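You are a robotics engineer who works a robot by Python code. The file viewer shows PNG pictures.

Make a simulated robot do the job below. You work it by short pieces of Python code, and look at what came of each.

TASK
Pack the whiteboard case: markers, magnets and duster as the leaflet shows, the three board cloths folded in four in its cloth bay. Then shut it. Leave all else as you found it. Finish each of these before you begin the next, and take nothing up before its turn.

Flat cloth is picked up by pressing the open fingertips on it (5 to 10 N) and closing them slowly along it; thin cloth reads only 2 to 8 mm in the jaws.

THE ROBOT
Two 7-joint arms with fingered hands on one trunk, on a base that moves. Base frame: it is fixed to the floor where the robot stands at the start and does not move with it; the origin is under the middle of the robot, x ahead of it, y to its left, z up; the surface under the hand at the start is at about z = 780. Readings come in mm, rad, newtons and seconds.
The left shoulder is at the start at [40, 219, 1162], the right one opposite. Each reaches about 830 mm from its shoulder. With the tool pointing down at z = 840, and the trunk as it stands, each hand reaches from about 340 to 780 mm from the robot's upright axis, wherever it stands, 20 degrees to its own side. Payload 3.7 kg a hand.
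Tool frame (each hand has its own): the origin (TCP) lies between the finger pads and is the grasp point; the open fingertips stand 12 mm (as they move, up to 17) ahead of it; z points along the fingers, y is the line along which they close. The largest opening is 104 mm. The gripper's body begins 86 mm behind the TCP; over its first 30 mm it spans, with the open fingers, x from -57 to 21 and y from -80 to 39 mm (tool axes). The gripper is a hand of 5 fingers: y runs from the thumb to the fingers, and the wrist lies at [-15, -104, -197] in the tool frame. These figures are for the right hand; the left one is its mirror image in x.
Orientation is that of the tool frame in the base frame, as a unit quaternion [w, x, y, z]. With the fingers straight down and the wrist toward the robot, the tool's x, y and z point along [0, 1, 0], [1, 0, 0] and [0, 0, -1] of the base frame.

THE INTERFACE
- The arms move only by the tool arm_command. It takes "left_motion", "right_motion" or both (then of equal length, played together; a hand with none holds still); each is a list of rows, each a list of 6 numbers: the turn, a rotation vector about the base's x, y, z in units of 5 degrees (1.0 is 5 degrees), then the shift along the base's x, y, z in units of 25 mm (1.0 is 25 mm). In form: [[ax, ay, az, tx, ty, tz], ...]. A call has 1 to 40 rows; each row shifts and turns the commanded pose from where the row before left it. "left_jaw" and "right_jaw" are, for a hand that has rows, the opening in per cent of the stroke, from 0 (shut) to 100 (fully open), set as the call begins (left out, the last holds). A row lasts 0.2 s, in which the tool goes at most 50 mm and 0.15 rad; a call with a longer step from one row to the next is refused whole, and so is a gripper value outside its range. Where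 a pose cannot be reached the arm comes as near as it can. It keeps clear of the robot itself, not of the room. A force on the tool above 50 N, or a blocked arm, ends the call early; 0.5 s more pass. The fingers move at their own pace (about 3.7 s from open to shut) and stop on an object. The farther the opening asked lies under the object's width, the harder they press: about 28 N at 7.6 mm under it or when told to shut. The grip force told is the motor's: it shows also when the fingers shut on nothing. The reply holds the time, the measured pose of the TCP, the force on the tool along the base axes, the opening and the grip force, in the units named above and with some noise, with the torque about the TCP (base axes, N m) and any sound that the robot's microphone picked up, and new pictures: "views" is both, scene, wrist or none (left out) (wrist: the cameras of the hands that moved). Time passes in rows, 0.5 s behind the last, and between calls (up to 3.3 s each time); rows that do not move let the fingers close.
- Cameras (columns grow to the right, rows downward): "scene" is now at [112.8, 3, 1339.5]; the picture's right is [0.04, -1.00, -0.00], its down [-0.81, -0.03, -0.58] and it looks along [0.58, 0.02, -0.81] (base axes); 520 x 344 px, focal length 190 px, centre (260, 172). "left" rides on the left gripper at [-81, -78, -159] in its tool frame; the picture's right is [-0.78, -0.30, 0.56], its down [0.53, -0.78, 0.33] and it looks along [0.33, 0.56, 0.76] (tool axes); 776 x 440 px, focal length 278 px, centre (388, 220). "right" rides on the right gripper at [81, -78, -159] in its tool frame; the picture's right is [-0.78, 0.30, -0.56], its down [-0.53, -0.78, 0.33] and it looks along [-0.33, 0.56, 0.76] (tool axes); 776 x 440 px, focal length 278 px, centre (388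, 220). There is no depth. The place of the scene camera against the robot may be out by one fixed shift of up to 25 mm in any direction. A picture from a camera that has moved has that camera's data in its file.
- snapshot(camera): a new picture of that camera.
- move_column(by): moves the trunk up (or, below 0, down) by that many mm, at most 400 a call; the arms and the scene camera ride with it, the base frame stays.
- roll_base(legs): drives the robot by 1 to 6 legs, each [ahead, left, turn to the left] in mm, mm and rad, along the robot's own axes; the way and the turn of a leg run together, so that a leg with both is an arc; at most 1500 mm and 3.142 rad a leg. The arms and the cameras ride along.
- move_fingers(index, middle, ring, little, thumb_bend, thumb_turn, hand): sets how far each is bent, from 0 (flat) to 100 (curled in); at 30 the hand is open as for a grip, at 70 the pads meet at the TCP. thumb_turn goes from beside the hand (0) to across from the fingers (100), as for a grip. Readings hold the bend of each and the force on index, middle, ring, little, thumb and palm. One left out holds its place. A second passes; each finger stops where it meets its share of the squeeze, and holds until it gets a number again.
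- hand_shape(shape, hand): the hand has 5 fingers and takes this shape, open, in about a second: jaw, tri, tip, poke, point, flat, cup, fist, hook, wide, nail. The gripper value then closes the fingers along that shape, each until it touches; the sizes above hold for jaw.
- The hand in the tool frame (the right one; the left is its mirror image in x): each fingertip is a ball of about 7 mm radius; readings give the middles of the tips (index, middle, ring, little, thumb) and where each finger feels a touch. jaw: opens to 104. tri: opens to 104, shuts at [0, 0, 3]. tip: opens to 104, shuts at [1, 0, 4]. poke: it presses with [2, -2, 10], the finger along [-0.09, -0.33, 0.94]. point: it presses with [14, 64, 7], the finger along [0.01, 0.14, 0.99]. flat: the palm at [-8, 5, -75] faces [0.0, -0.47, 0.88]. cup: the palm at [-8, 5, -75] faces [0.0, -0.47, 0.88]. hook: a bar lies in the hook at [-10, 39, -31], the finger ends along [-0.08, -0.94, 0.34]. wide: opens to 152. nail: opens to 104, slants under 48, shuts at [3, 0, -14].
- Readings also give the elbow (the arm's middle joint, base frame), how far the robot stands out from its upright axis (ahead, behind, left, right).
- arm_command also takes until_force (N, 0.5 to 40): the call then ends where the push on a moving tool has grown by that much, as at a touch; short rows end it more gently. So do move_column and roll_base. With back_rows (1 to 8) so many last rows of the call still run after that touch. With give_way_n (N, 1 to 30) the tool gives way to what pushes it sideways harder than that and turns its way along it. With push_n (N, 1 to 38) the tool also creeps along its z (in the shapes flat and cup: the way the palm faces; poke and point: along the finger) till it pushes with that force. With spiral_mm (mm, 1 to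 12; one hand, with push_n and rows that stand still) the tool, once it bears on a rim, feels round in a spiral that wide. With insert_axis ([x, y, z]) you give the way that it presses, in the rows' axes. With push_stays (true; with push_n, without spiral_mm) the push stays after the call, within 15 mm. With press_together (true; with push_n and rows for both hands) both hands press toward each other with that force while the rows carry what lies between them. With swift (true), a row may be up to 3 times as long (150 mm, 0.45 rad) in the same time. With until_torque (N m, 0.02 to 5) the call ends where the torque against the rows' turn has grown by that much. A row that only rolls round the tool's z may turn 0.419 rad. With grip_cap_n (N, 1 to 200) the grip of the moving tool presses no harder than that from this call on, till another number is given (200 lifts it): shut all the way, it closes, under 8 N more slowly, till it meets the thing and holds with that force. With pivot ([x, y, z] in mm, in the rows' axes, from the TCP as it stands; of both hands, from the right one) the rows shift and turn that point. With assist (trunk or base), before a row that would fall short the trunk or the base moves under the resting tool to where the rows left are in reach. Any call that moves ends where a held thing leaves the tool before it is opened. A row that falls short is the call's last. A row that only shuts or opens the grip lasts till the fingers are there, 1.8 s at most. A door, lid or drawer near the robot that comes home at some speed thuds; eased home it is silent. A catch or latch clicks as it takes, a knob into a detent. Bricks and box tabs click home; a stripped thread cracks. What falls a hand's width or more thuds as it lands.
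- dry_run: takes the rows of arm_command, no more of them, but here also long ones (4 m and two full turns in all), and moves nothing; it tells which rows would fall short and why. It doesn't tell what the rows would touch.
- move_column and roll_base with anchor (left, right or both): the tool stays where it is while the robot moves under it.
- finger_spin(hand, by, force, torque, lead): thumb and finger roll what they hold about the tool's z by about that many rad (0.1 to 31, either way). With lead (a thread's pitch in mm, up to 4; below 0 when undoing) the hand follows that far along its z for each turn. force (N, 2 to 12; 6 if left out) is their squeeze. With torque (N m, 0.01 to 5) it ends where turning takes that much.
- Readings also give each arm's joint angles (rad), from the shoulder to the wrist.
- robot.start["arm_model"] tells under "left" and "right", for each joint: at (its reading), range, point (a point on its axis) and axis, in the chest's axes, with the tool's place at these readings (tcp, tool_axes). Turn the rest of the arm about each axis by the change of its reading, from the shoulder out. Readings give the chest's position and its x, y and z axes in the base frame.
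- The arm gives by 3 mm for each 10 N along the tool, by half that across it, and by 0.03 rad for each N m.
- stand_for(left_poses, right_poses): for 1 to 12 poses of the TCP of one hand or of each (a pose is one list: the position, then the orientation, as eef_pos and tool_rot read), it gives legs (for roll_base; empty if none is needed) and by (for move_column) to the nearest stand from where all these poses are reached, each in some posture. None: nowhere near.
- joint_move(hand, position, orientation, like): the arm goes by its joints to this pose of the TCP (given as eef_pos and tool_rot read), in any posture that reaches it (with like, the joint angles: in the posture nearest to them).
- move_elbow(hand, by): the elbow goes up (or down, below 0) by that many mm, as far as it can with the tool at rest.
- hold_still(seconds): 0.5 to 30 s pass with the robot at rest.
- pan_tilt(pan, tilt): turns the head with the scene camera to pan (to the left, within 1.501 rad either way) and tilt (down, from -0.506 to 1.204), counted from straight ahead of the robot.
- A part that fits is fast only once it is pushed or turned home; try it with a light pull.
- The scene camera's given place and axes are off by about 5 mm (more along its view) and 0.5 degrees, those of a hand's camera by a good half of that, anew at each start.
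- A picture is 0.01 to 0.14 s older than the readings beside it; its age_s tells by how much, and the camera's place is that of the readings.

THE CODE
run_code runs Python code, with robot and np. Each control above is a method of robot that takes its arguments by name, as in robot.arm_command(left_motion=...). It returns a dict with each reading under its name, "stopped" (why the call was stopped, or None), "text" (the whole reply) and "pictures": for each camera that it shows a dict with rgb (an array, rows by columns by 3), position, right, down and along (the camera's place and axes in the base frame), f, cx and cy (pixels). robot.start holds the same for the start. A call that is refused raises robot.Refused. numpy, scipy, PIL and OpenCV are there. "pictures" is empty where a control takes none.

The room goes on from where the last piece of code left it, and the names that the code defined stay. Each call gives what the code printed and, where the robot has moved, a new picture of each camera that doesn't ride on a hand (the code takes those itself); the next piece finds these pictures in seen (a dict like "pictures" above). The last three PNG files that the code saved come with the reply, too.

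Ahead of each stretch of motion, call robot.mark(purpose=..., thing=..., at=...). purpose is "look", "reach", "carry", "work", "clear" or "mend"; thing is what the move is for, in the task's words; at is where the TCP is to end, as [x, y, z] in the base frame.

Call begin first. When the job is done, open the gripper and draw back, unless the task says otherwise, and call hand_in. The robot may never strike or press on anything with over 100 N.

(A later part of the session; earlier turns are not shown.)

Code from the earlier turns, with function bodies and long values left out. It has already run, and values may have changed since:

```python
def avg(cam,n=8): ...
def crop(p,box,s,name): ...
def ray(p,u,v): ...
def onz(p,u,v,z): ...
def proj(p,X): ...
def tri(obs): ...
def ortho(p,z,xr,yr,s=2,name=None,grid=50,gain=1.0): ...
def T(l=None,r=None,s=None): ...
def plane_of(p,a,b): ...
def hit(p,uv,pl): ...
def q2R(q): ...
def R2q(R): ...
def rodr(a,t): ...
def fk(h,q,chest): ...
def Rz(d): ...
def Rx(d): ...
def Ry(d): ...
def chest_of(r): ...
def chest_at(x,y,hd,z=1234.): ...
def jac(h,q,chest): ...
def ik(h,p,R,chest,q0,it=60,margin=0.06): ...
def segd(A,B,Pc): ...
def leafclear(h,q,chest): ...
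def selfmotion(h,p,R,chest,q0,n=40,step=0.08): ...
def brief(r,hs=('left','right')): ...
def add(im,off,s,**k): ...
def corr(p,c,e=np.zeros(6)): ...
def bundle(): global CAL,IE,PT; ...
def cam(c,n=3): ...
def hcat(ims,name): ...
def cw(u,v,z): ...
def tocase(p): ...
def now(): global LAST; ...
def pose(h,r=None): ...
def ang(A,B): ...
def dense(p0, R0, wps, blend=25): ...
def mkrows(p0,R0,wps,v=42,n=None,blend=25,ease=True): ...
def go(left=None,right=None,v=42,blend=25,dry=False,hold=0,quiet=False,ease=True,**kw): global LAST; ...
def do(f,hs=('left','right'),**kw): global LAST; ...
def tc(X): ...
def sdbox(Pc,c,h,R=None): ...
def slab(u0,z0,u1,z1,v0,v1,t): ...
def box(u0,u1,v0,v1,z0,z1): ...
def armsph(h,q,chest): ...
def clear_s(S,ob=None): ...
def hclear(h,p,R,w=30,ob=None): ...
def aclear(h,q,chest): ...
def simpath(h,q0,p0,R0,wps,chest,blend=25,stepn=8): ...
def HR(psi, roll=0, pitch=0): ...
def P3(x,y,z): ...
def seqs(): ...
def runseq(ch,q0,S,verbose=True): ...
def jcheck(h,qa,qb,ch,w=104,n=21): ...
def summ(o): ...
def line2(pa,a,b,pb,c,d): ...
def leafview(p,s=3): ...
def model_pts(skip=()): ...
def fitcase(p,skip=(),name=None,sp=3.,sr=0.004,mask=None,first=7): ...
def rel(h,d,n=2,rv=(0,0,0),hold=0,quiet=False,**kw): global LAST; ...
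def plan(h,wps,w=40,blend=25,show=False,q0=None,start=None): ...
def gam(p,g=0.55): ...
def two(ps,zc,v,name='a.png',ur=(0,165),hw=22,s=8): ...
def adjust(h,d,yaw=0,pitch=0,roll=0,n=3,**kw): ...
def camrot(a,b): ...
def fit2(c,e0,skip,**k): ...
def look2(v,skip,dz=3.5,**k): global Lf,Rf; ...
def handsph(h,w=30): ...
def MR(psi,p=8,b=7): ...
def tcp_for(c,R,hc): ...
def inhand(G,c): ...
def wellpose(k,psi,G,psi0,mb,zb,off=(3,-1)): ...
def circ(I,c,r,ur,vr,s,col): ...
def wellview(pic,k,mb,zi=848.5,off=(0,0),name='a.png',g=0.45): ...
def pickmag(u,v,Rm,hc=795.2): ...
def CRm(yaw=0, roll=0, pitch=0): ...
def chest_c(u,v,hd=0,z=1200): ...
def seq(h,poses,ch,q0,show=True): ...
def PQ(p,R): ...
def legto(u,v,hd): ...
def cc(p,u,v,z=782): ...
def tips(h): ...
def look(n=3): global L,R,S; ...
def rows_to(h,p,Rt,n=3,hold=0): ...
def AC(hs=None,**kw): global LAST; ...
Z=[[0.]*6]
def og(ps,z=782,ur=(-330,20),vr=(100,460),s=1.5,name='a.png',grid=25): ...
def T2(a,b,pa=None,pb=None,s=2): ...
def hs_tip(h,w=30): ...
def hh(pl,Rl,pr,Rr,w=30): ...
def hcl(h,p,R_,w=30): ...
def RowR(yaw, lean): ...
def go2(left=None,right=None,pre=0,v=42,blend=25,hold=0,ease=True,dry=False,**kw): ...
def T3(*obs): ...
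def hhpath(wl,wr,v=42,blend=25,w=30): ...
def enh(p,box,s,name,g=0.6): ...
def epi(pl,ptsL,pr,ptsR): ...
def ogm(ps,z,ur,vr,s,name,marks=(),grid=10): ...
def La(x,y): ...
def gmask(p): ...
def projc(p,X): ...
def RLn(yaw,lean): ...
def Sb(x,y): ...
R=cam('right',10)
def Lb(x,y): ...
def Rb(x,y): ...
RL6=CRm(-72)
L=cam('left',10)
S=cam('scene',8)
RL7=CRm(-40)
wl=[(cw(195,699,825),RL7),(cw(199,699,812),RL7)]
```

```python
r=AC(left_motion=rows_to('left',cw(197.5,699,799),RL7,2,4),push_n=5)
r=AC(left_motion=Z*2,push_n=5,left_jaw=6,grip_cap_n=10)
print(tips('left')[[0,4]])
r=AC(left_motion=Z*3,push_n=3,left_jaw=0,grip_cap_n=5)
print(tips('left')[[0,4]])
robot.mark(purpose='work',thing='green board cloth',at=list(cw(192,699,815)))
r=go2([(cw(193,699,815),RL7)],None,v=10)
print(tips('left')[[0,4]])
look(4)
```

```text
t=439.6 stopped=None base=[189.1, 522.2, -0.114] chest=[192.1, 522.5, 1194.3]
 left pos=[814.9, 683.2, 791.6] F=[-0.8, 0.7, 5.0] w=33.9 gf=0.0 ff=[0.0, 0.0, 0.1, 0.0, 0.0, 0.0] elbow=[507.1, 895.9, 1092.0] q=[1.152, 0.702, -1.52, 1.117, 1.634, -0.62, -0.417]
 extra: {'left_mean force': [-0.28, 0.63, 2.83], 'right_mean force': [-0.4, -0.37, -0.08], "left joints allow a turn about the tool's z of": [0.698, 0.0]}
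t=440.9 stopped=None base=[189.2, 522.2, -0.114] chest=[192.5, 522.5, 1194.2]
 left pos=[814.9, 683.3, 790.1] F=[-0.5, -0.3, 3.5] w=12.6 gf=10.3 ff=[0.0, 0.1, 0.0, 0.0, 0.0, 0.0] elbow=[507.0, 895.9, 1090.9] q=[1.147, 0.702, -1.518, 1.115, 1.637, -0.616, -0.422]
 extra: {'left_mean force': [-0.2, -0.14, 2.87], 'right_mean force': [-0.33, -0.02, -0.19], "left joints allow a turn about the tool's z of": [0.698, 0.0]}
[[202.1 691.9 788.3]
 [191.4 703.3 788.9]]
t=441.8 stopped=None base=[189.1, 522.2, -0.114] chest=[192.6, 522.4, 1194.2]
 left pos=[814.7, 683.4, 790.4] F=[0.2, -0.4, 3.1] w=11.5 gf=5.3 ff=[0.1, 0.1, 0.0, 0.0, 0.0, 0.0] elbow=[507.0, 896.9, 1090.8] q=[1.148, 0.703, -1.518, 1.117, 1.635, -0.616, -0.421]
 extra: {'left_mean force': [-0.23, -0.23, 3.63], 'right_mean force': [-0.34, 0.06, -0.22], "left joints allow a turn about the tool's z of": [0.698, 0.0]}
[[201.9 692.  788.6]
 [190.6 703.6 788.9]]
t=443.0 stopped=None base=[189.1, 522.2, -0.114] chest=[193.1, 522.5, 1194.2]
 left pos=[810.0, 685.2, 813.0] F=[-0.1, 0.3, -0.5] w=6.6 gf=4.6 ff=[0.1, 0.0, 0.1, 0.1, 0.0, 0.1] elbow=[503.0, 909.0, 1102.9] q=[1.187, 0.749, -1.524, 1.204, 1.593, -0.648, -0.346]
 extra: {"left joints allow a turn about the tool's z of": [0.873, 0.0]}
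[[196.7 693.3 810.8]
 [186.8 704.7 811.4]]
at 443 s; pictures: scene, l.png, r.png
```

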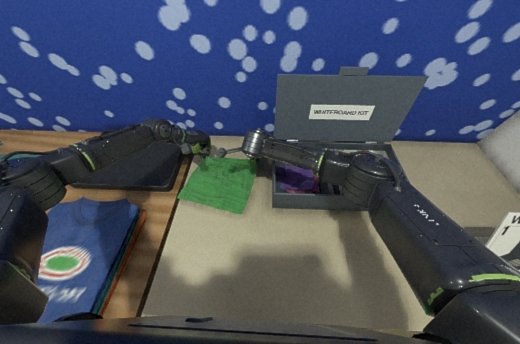

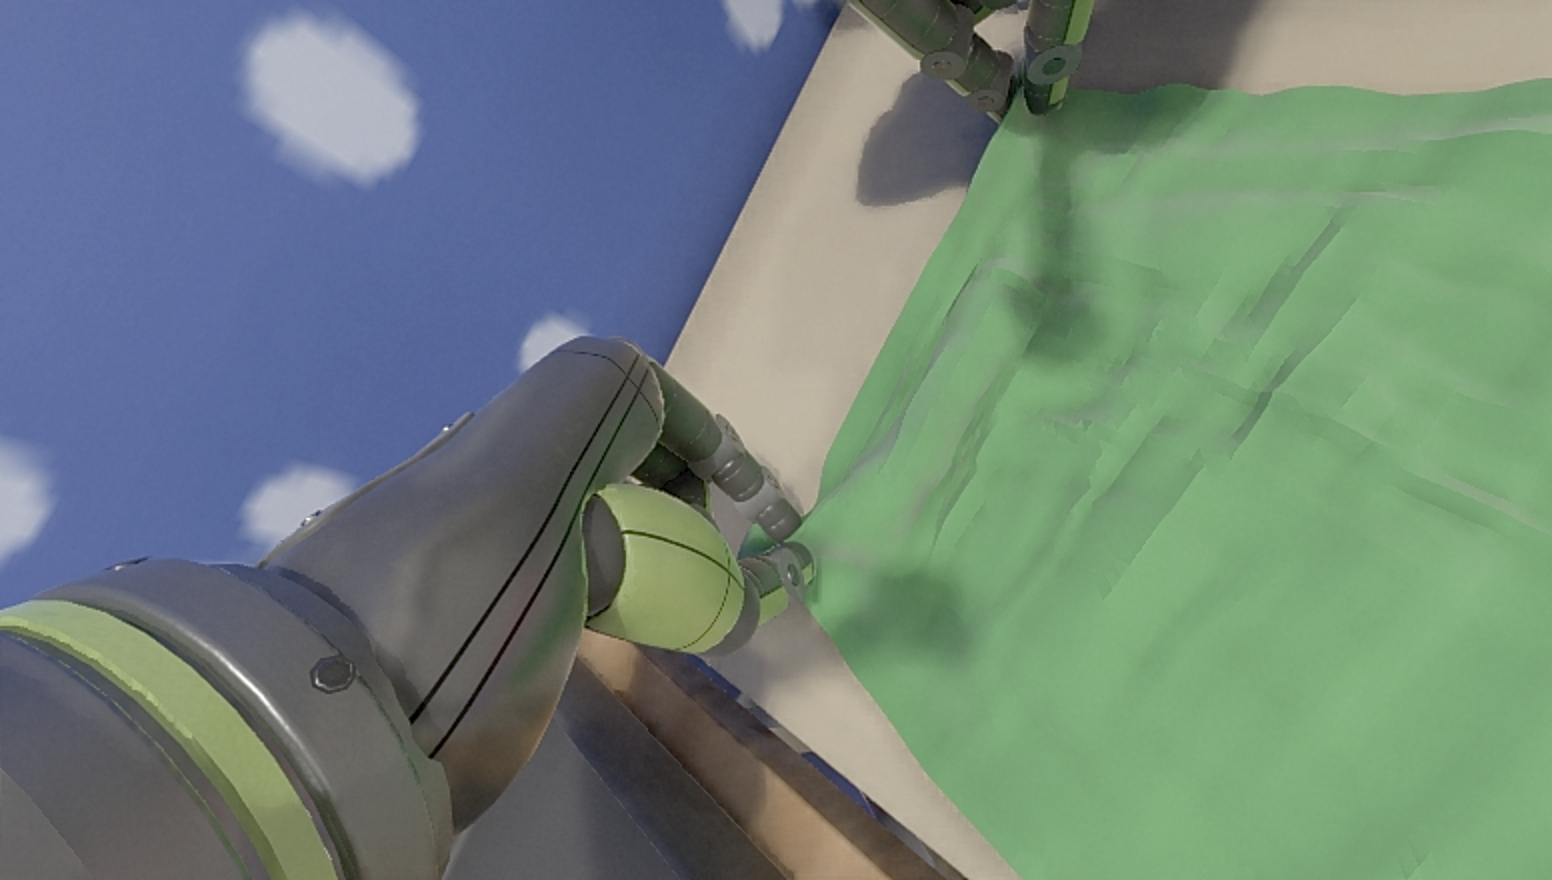

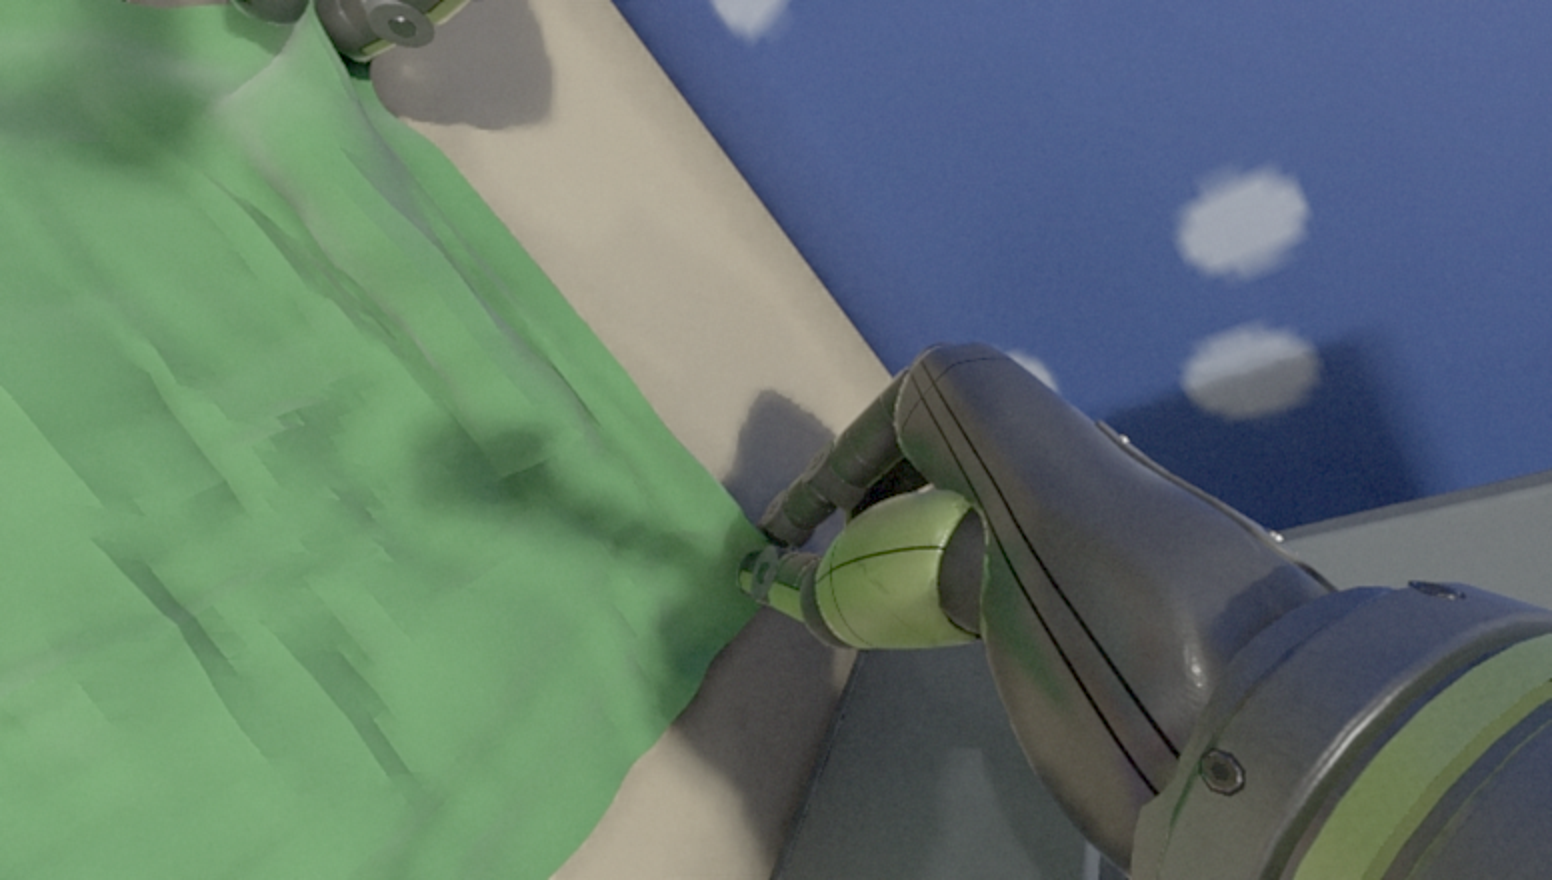

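```python
look(3)
print(tc(pose('left')[0]),tc(pose('right')[0]))
print(tips('left')[[0,4]],tips('right')[[0,4]])
og([L,S],783,(-80,260),(460,790),2.2,'c.png')
```

```text
[193.  699.6 813. ] [188.2 506.6 806. ]
[[196.7 693.3 810.8]
 [186.8 704.7 811.4]] [[191.2 508.8 801.7]
 [181.3 504.6 802.4]]
at 443 s; pictures: l.png, r.png, c.png
```

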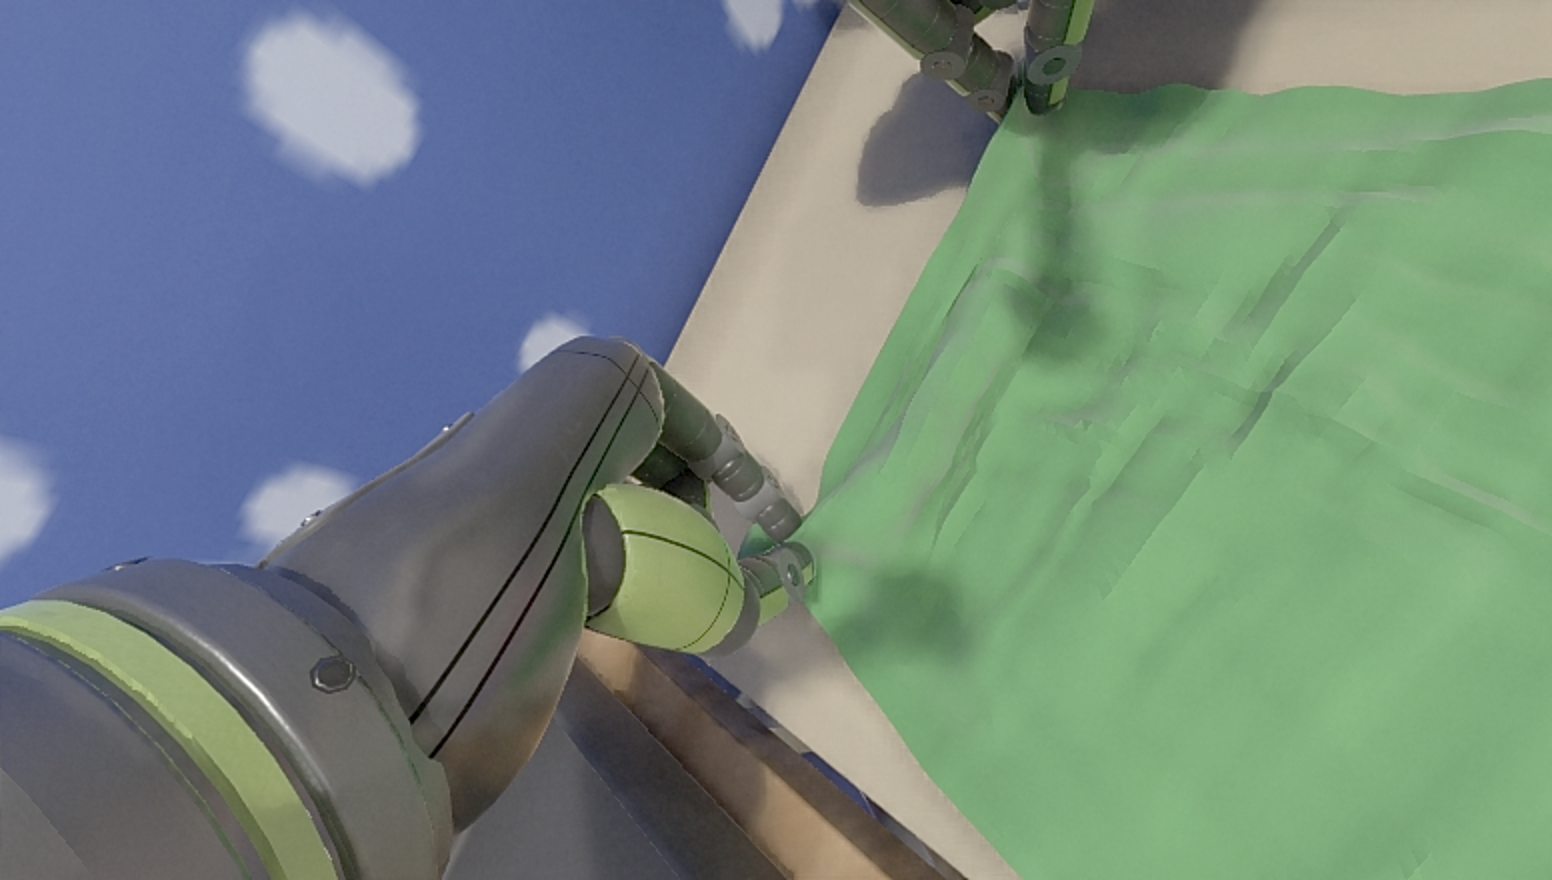

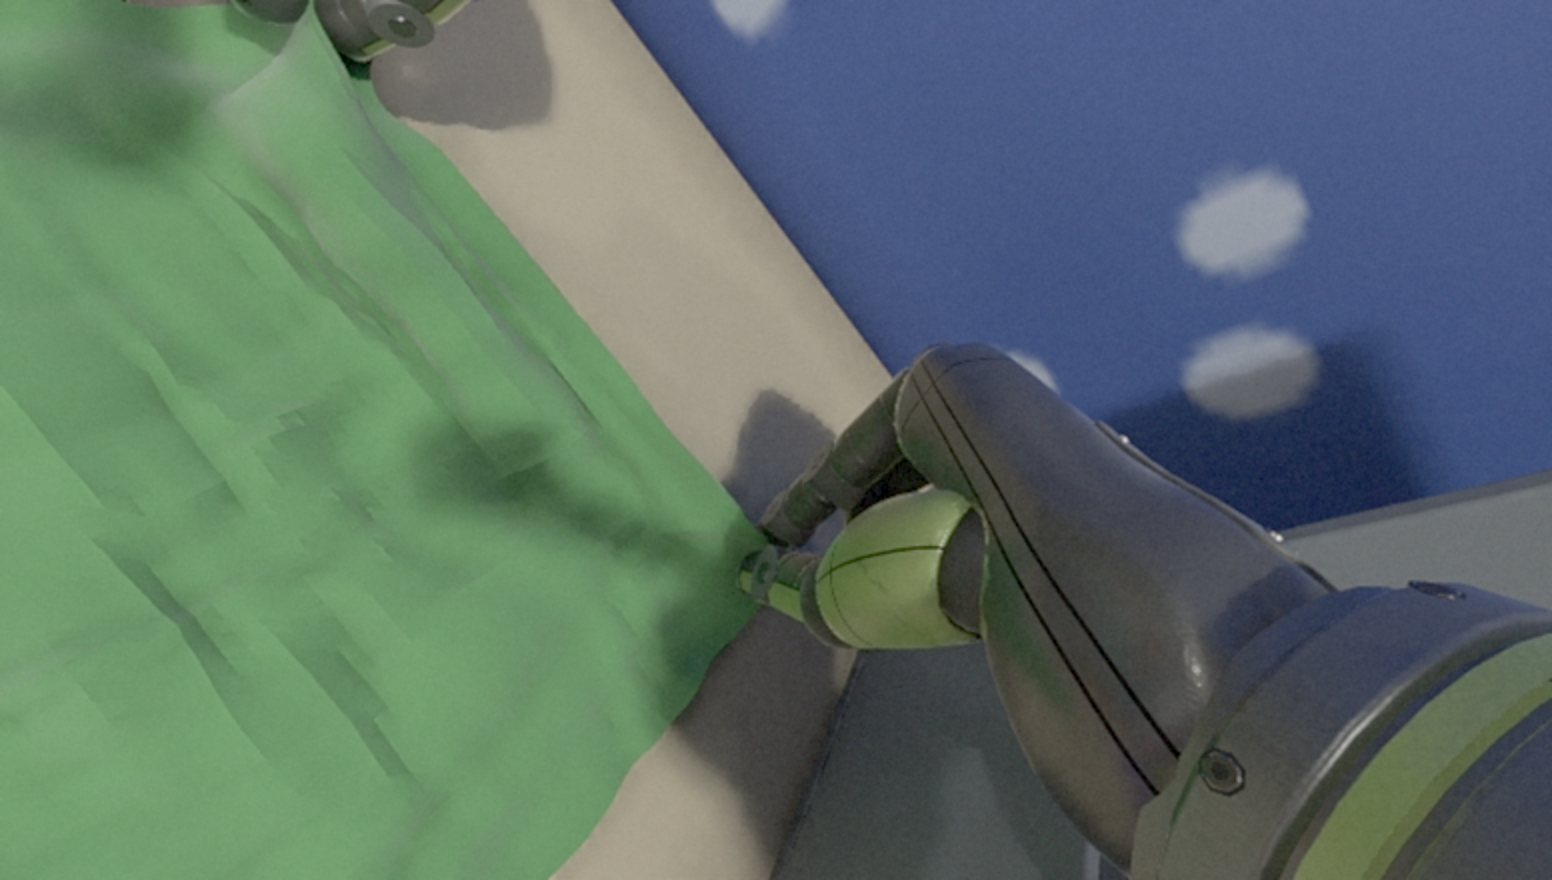

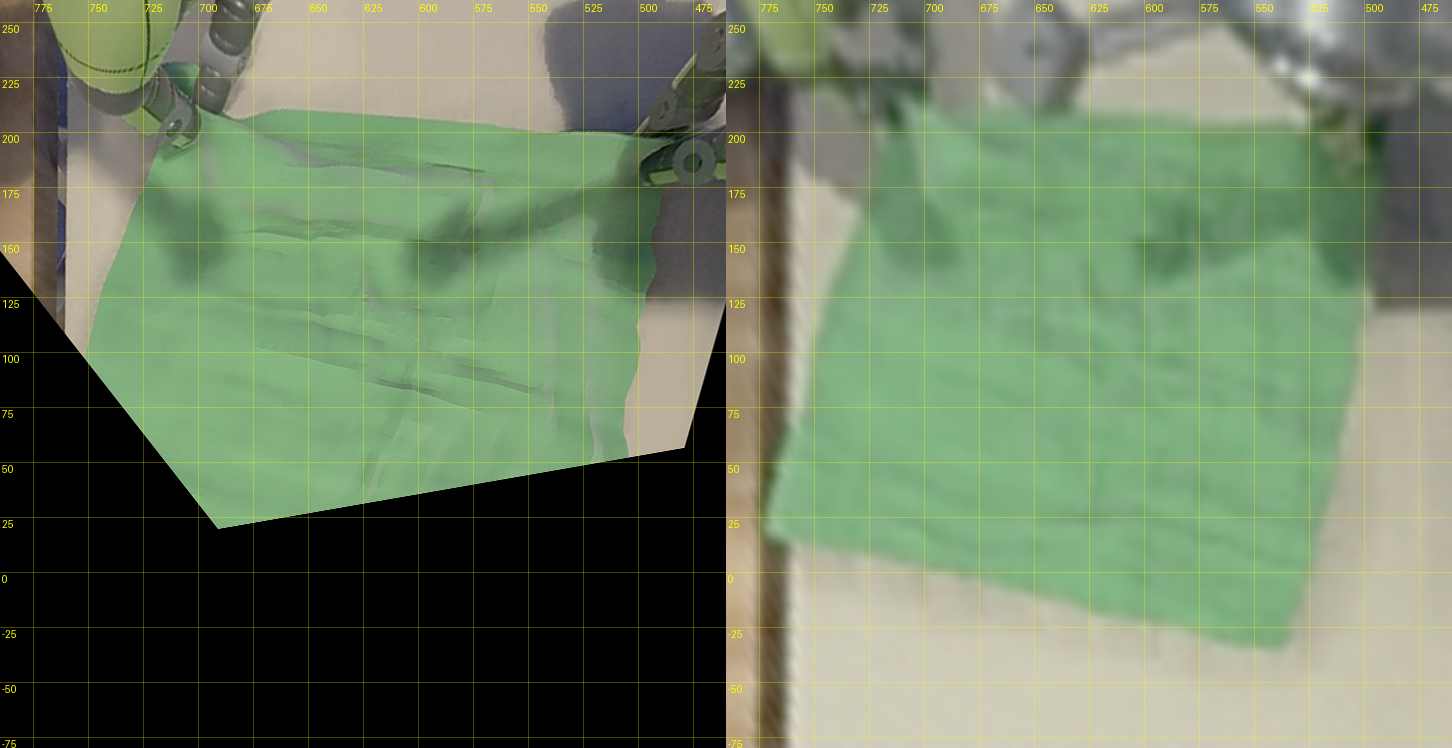

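```python
import inspect
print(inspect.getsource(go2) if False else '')
pl,Rl=pose('left');pr,Rr=pose('right')
wl=[(cw(165,705,842),Rl),(cw(122,717,880),Rl),(cw(78,728,850),Rl),(cw(37,737,811),Rl)]
wr=[(cw(147,516,845),Rr),(cw(86,526,889),Rr),(cw(33,537,852),Rr),(cw(-17,548,808),Rr)]
plan('left',wl);plan('right',wr)
print(hhpath(wl,wr))
for a,b in zip(wl,wr): print(np.linalg.norm(a[0]-b[0]))
```

```text
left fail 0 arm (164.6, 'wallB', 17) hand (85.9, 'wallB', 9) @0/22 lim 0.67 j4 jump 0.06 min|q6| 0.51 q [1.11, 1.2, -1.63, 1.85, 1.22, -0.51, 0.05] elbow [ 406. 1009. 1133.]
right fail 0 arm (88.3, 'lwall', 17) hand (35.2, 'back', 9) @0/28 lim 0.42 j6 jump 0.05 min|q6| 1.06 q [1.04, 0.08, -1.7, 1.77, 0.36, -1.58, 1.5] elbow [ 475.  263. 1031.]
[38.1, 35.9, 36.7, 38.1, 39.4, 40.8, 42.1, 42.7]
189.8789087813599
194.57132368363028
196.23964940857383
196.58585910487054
at 443 s; pictures: none, as the robot has not moved
```

```python
robot.mark(purpose='work',thing='green board cloth',at=[float(x) for x in wr[-1][0]])
r=go2(wl,wr,v=18)
look(3)
print(tc(pose('left')[0]),tc(pose('right')[0]))
og([L,R,S],788,(-80,200),(480,800),1.6,'c.png')
```

```text
t=446.8 stopped=None base=[189.2, 522.2, -0.114] chest=[191.4, 523.4, 1193.8]
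 left pos=[658.6, 740.3, 811.6] F=[0.0, 0.2, 0.0] w=6.6 gf=5.3 ff=[0.0, 0.0, 0.0, 0.0, 0.1, 0.1] elbow=[404.1, 1008.1, 1134.0] q=[1.105, 1.204, -1.621, 1.857, 1.216, -0.52, 0.047]
 right pos=[583.0, 558.7, 808.8] F=[-0.2, -0.2, -0.4] w=0.0 gf=9.9 ff=[0.0, 0.0, 0.1, 0.0, 0.0, 0.0] elbow=[473.0, 260.2, 1030.1] q=[1.033, 0.087, -1.691, 1.777, 0.354, -1.592, 1.492]
 extra: {"left joints allow a turn about the tool's z of": [0.0, 0.0], "right joints allow a turn about the tool's z of": [1.396, -3.142]}
[ 36.4 737.2 811.6] [-18.2 548.2 808.8]
at 447 s; pictures: scene, l.png, r.png, c.png
```

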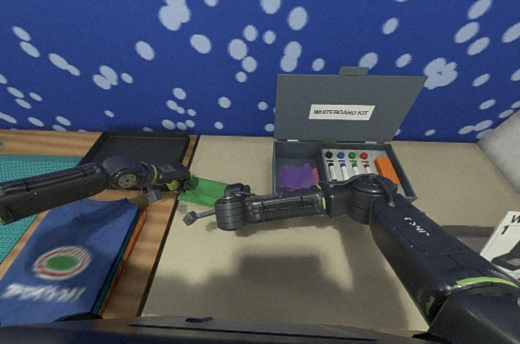

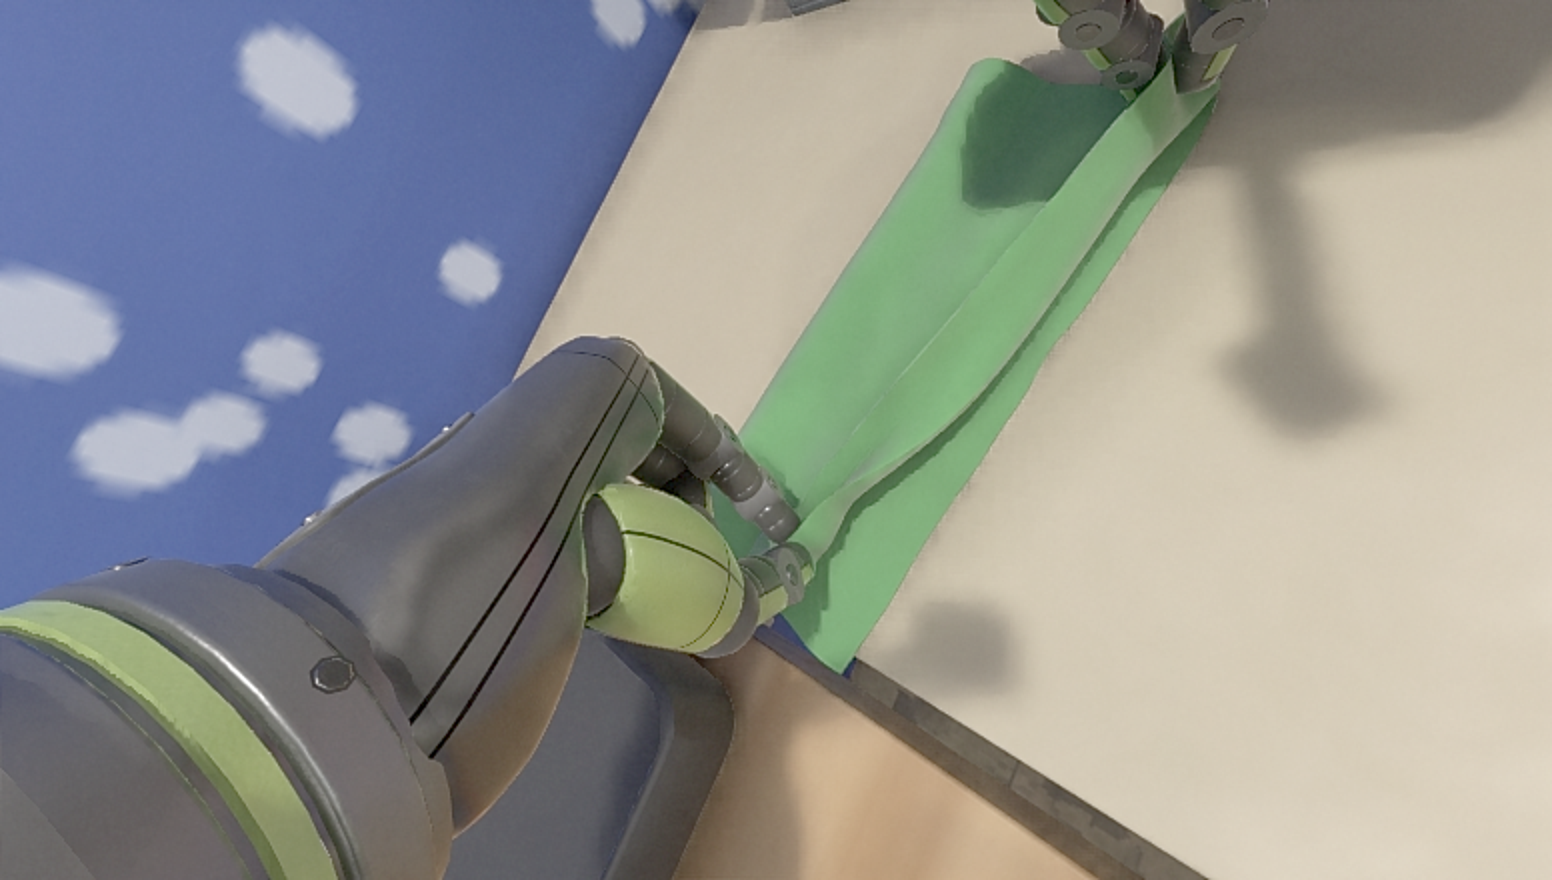

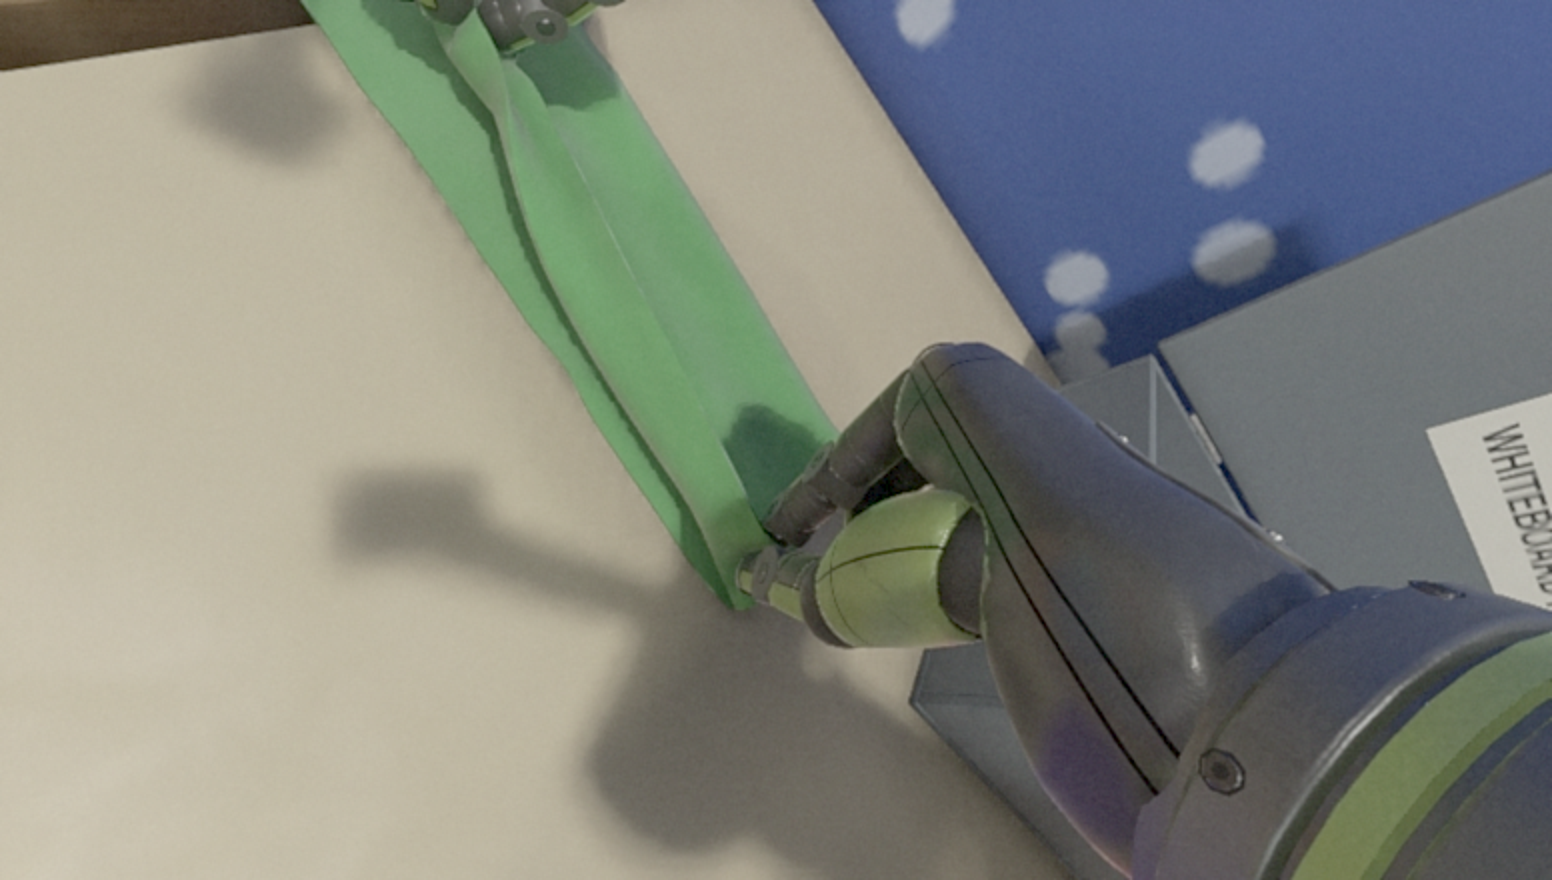

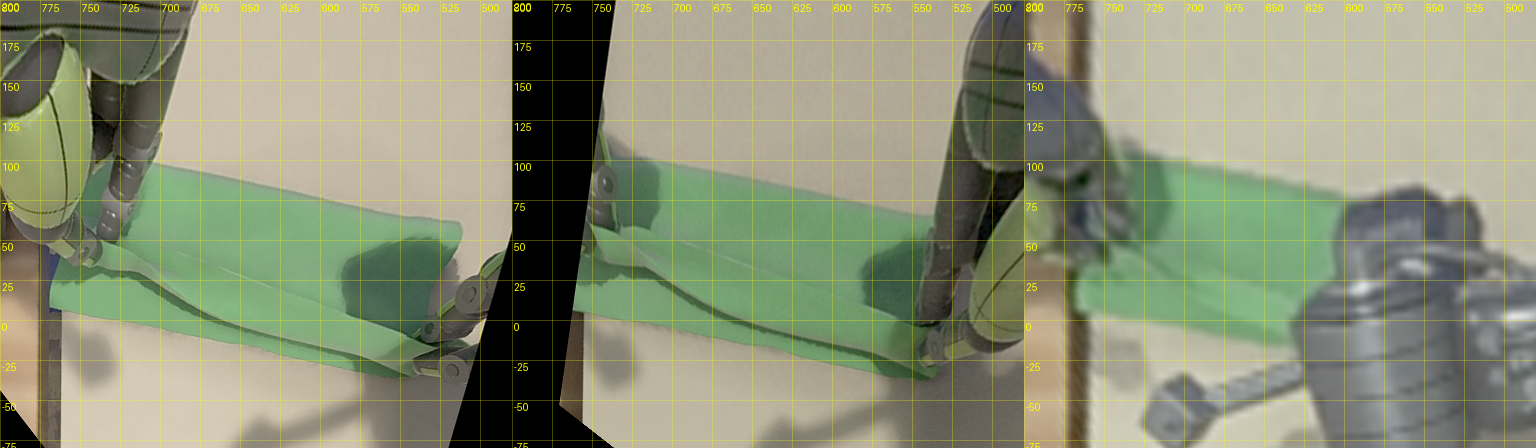

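```python
O=np.array([-37,538.]);eu=np.array([0.978,-0.21]);ev=np.array([0.21,0.978])
def lc(a,b,z):
    p=O+a*eu+b*ev; return cw(p[0],p[1],z)
wl=[(lc(66,210,845),Rl),(lc(120,209,880),Rl),(lc(82,210,845),Rl),(lc(55,211.5,812),Rl)]
wr=[(lc(58,14,852),Rr),(lc(118,14,892),Rr),(lc(76,13.5,850),Rr),(lc(44,12.5,811),Rr)]
plan('left',wl);plan('right',wr)
print(hhpath(wl,wr))
robot.mark(purpose='mend',thing='green board cloth',at=[float(x) for x in wr[-1][0]])
r=go2(wl,wr,v=18,blend=6)
look(3)
print(tc(pose('left')[0]),tc(pose('right')[0]))
og([L,R,S],788,(-80,200),(480,800),1.6,'c.png')
```

```text
left fail 0 arm (237.8, 'wallB', 17) hand (164.8, 'wallB', 9) @11/22 lim 0.67 j4 jump 0.03 min|q6| 0.52 q [1.13, 1.13, -1.61, 1.76, 1.29, -0.53, -0.01] elbow [ 421.  999. 1127.]
right fail 0 arm (116.2, 'front', 7) hand (67.2, 'lwall', 23) @20/26 lim 0.42 j6 jump 0.02 min|q6| 1.50 q [1.06, 0.11, -1.66, 1.72, 0.38, -1.53, 1.44] elbow [ 475.  254. 1037.]
[42.5, 41.2, 40.0, 39.1, 40.0, 41.9, 43.9, 44.9]
t=450.3 stopped=None base=[189.2, 522.2, -0.114] chest=[191.6, 523.3, 1193.5]
 left pos=[683.0, 733.3, 811.8] F=[0.0, 0.0, -0.1] w=6.6 gf=4.8 ff=[0.1, 0.0, 0.0, 0.1, 0.0, 0.1] elbow=[420.1, 997.2, 1129.1] q=[1.127, 1.141, -1.613, 1.768, 1.293, -0.531, -0.007]
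 right pos=[609.3, 548.2, 810.7] F=[0.1, 0.1, -0.3] w=0.0 gf=9.4 ff=[0.0, 0.1, 0.1, 0.0, 0.0, 0.0] elbow=[474.8, 252.2, 1035.0] q=[1.051, 0.113, -1.662, 1.73, 0.372, -1.536, 1.438]
 extra: {"left joints allow a turn about the tool's z of": [0.0, 0.0], "right joints allow a turn about the tool's z of": [1.396, -2.793]}
[ 61.4 733.  811.8] [  9.1 540.7 810.7]
at 450 s; pictures: scene, l.png, r.png, c.png
```

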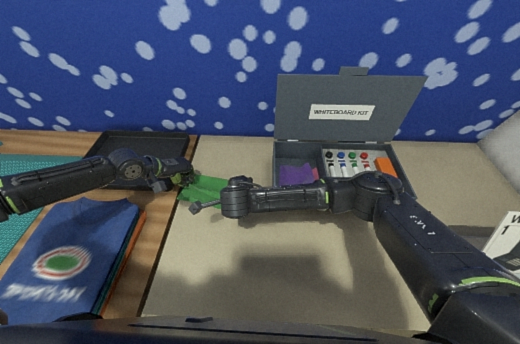

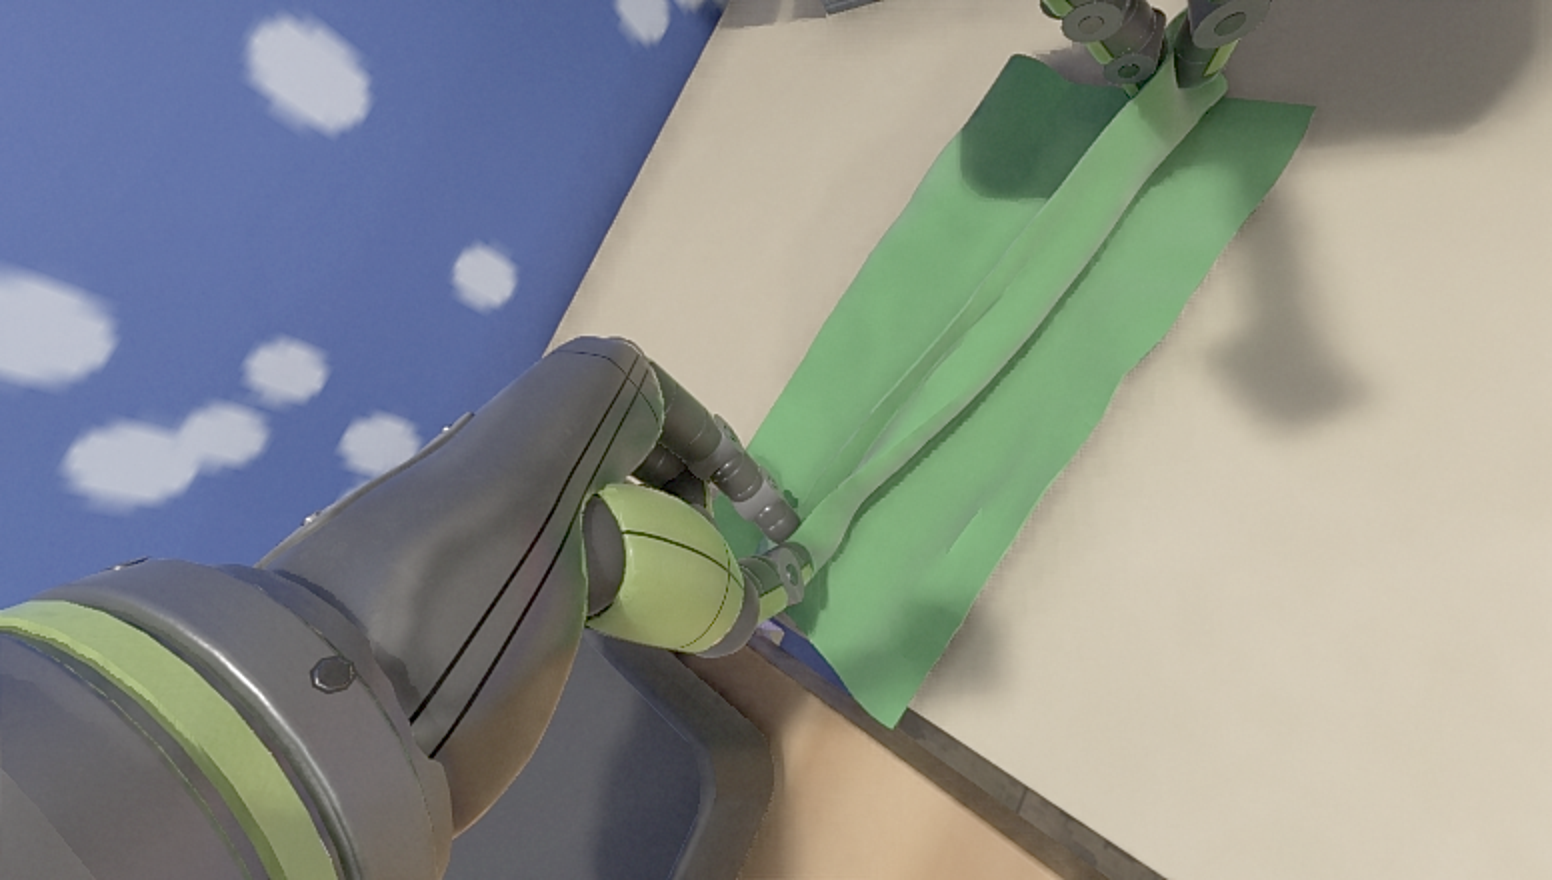

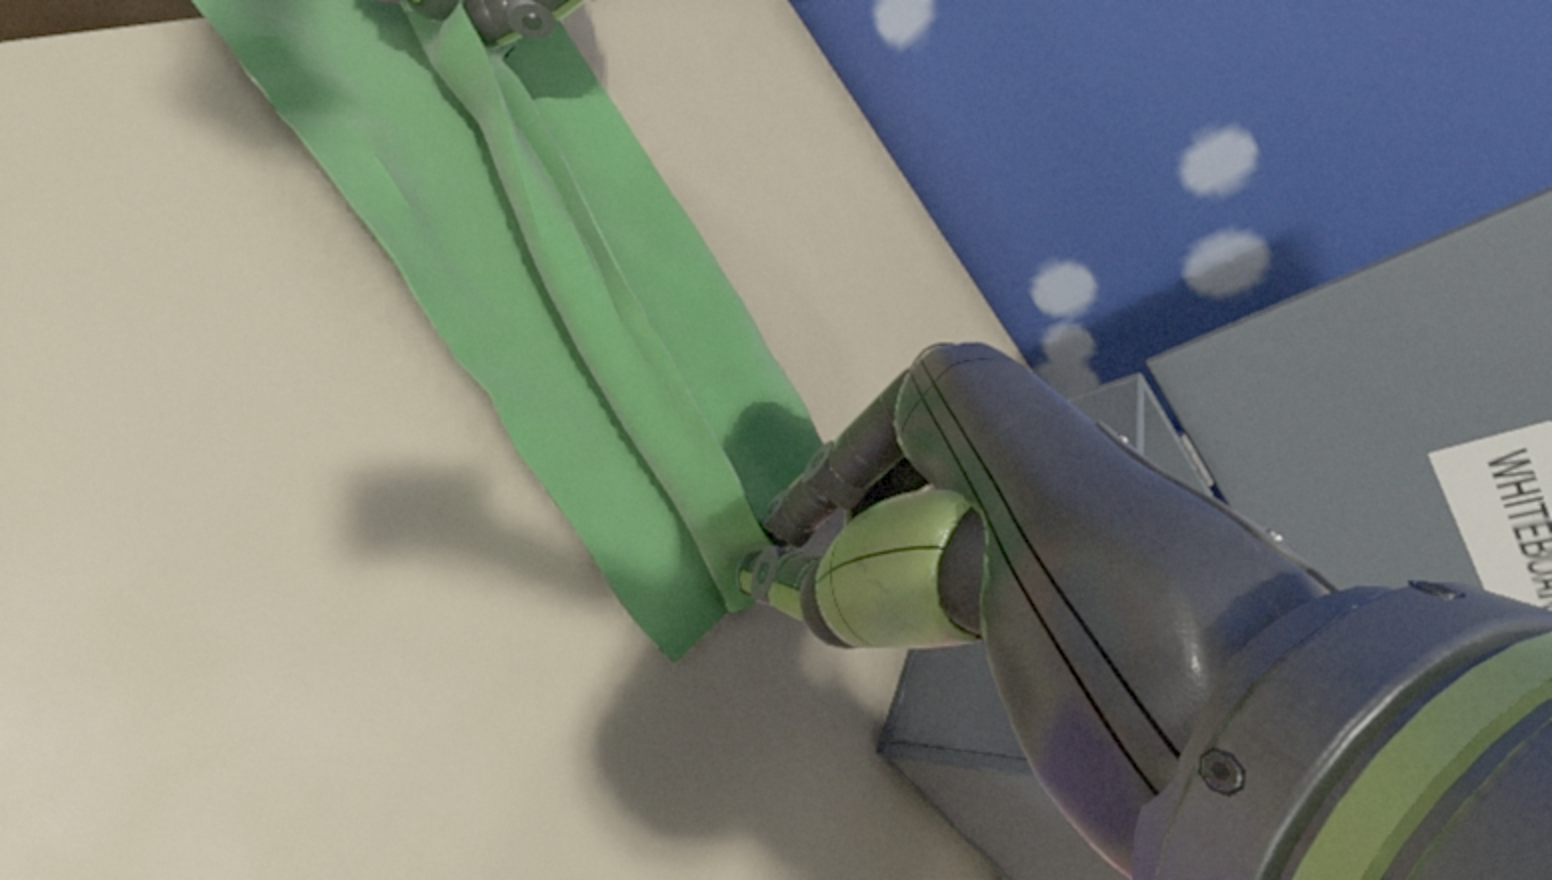

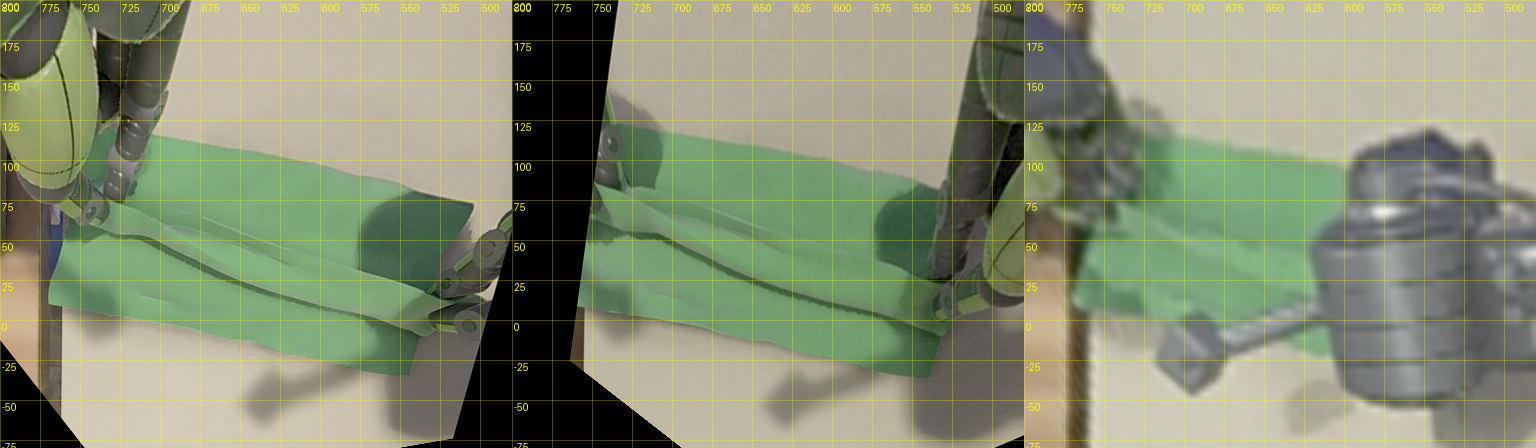

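```python
RNg=RowR(-100,12);RFg=RowR(76,0)
pl,Rl=pose('left');pr,Rr=pose('right')
from scipy.spatial.transform import Rotation as Rot, Slerp
def mid(Ra,Rb,t): return Slerp([0,1],Rot.from_matrix([Ra,Rb]))(t).as_matrix()
wl=[(lc(50,212,848),Rl),(lc(25,195,858),mid(Rl,RNg,0.6)),(lc(20,150,850),RNg),(lc(22,121,835),RNg)]
wr=[(lc(42,12,848),Rr),(lc(85,30,860),mid(Rr,RFg,0.6)),(lc(104,85,852),RFg),(lc(104,121,835),RFg)]
plan('left',wl);plan('right',wr)
print(hhpath(wl,wr))
```

```text
left fail 0 arm (279.0, 'wallB', 17) hand (167.8, 'front', 15) @43/44 lim 0.68 j4 jump 0.05 min|q6| 0.53 q [1.16, 1.03, -1.57, 1.83, 1.76, -0.81, -1.22] elbow [ 449.  977. 1120.]
right fail 0 arm (118.2, 'front', 7) hand (69.9, 'lwall', 9) @0/46 lim 0.36 j2 jump 0.07 min|q6| 0.78 q [1.23, -0.04, -1.58, 1.03, 1.46, -0.78, -0.32] elbow [ 503.  300. 1087.]
[46.1, 56.0, 75.8, 98.1, 97.4, 94.5, 93.0, 78.2, 54.4, 32.5, 19.4, 17.4, 17.2]
at 450 s; pictures: none, as the robot has not moved
```

```python
robot.mark(purpose='reach',thing='green board cloth',at=[float(x) for x in wr[-1][0]])
r=go2(wl,wr,v=22,pre=3,left_jaw=34,right_jaw=34)
look(3)
print(tc(pose('left')[0]),tc(pose('right')[0]))
print(tips('left')[[0,4]],tips('right')[[0,4]])
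og([L,R,S],788,(-80,200),(480,800),1.6,'c.png')
```

```text
t=456.7 stopped=None base=[189.1, 522.2, -0.114] chest=[192.2, 523.1, 1194.7]
 left pos=[621.6, 657.9, 835.2] F=[0.0, 0.4, -0.2] w=34.3 gf=0.0 ff=[0.0, 0.0, 0.0, 0.1, 0.0, 0.1] elbow=[445.1, 977.3, 1122.1] q=[1.148, 1.038, -1.559, 1.85, 1.74, -0.805, -1.21]
 right pos=[700.4, 632.9, 835.4] F=[-0.3, -0.2, 0.0] w=35.3 gf=0.1 ff=[0.0, 0.1, 0.1, 0.0, 0.1, 0.0] elbow=[503.1, 297.1, 1088.0] q=[1.227, -0.038, -1.578, 1.047, 1.449, -0.78, -0.304]
 extra: {"left joints allow a turn about the tool's z of": [1.571, -0.524], "right joints allow a turn about the tool's z of": [1.571, -0.524]}
[  9.  651.1 835.2] [ 90.1 635.2 835.4]
[[  6.  626.1 830.1]
 [ 14.3 677.2 833.2]] [[ 95.8 659.5 831.4]
 [ 83.5 609.9 832.2]]
at 457 s; pictures: scene, l.png, r.png, c.png
```

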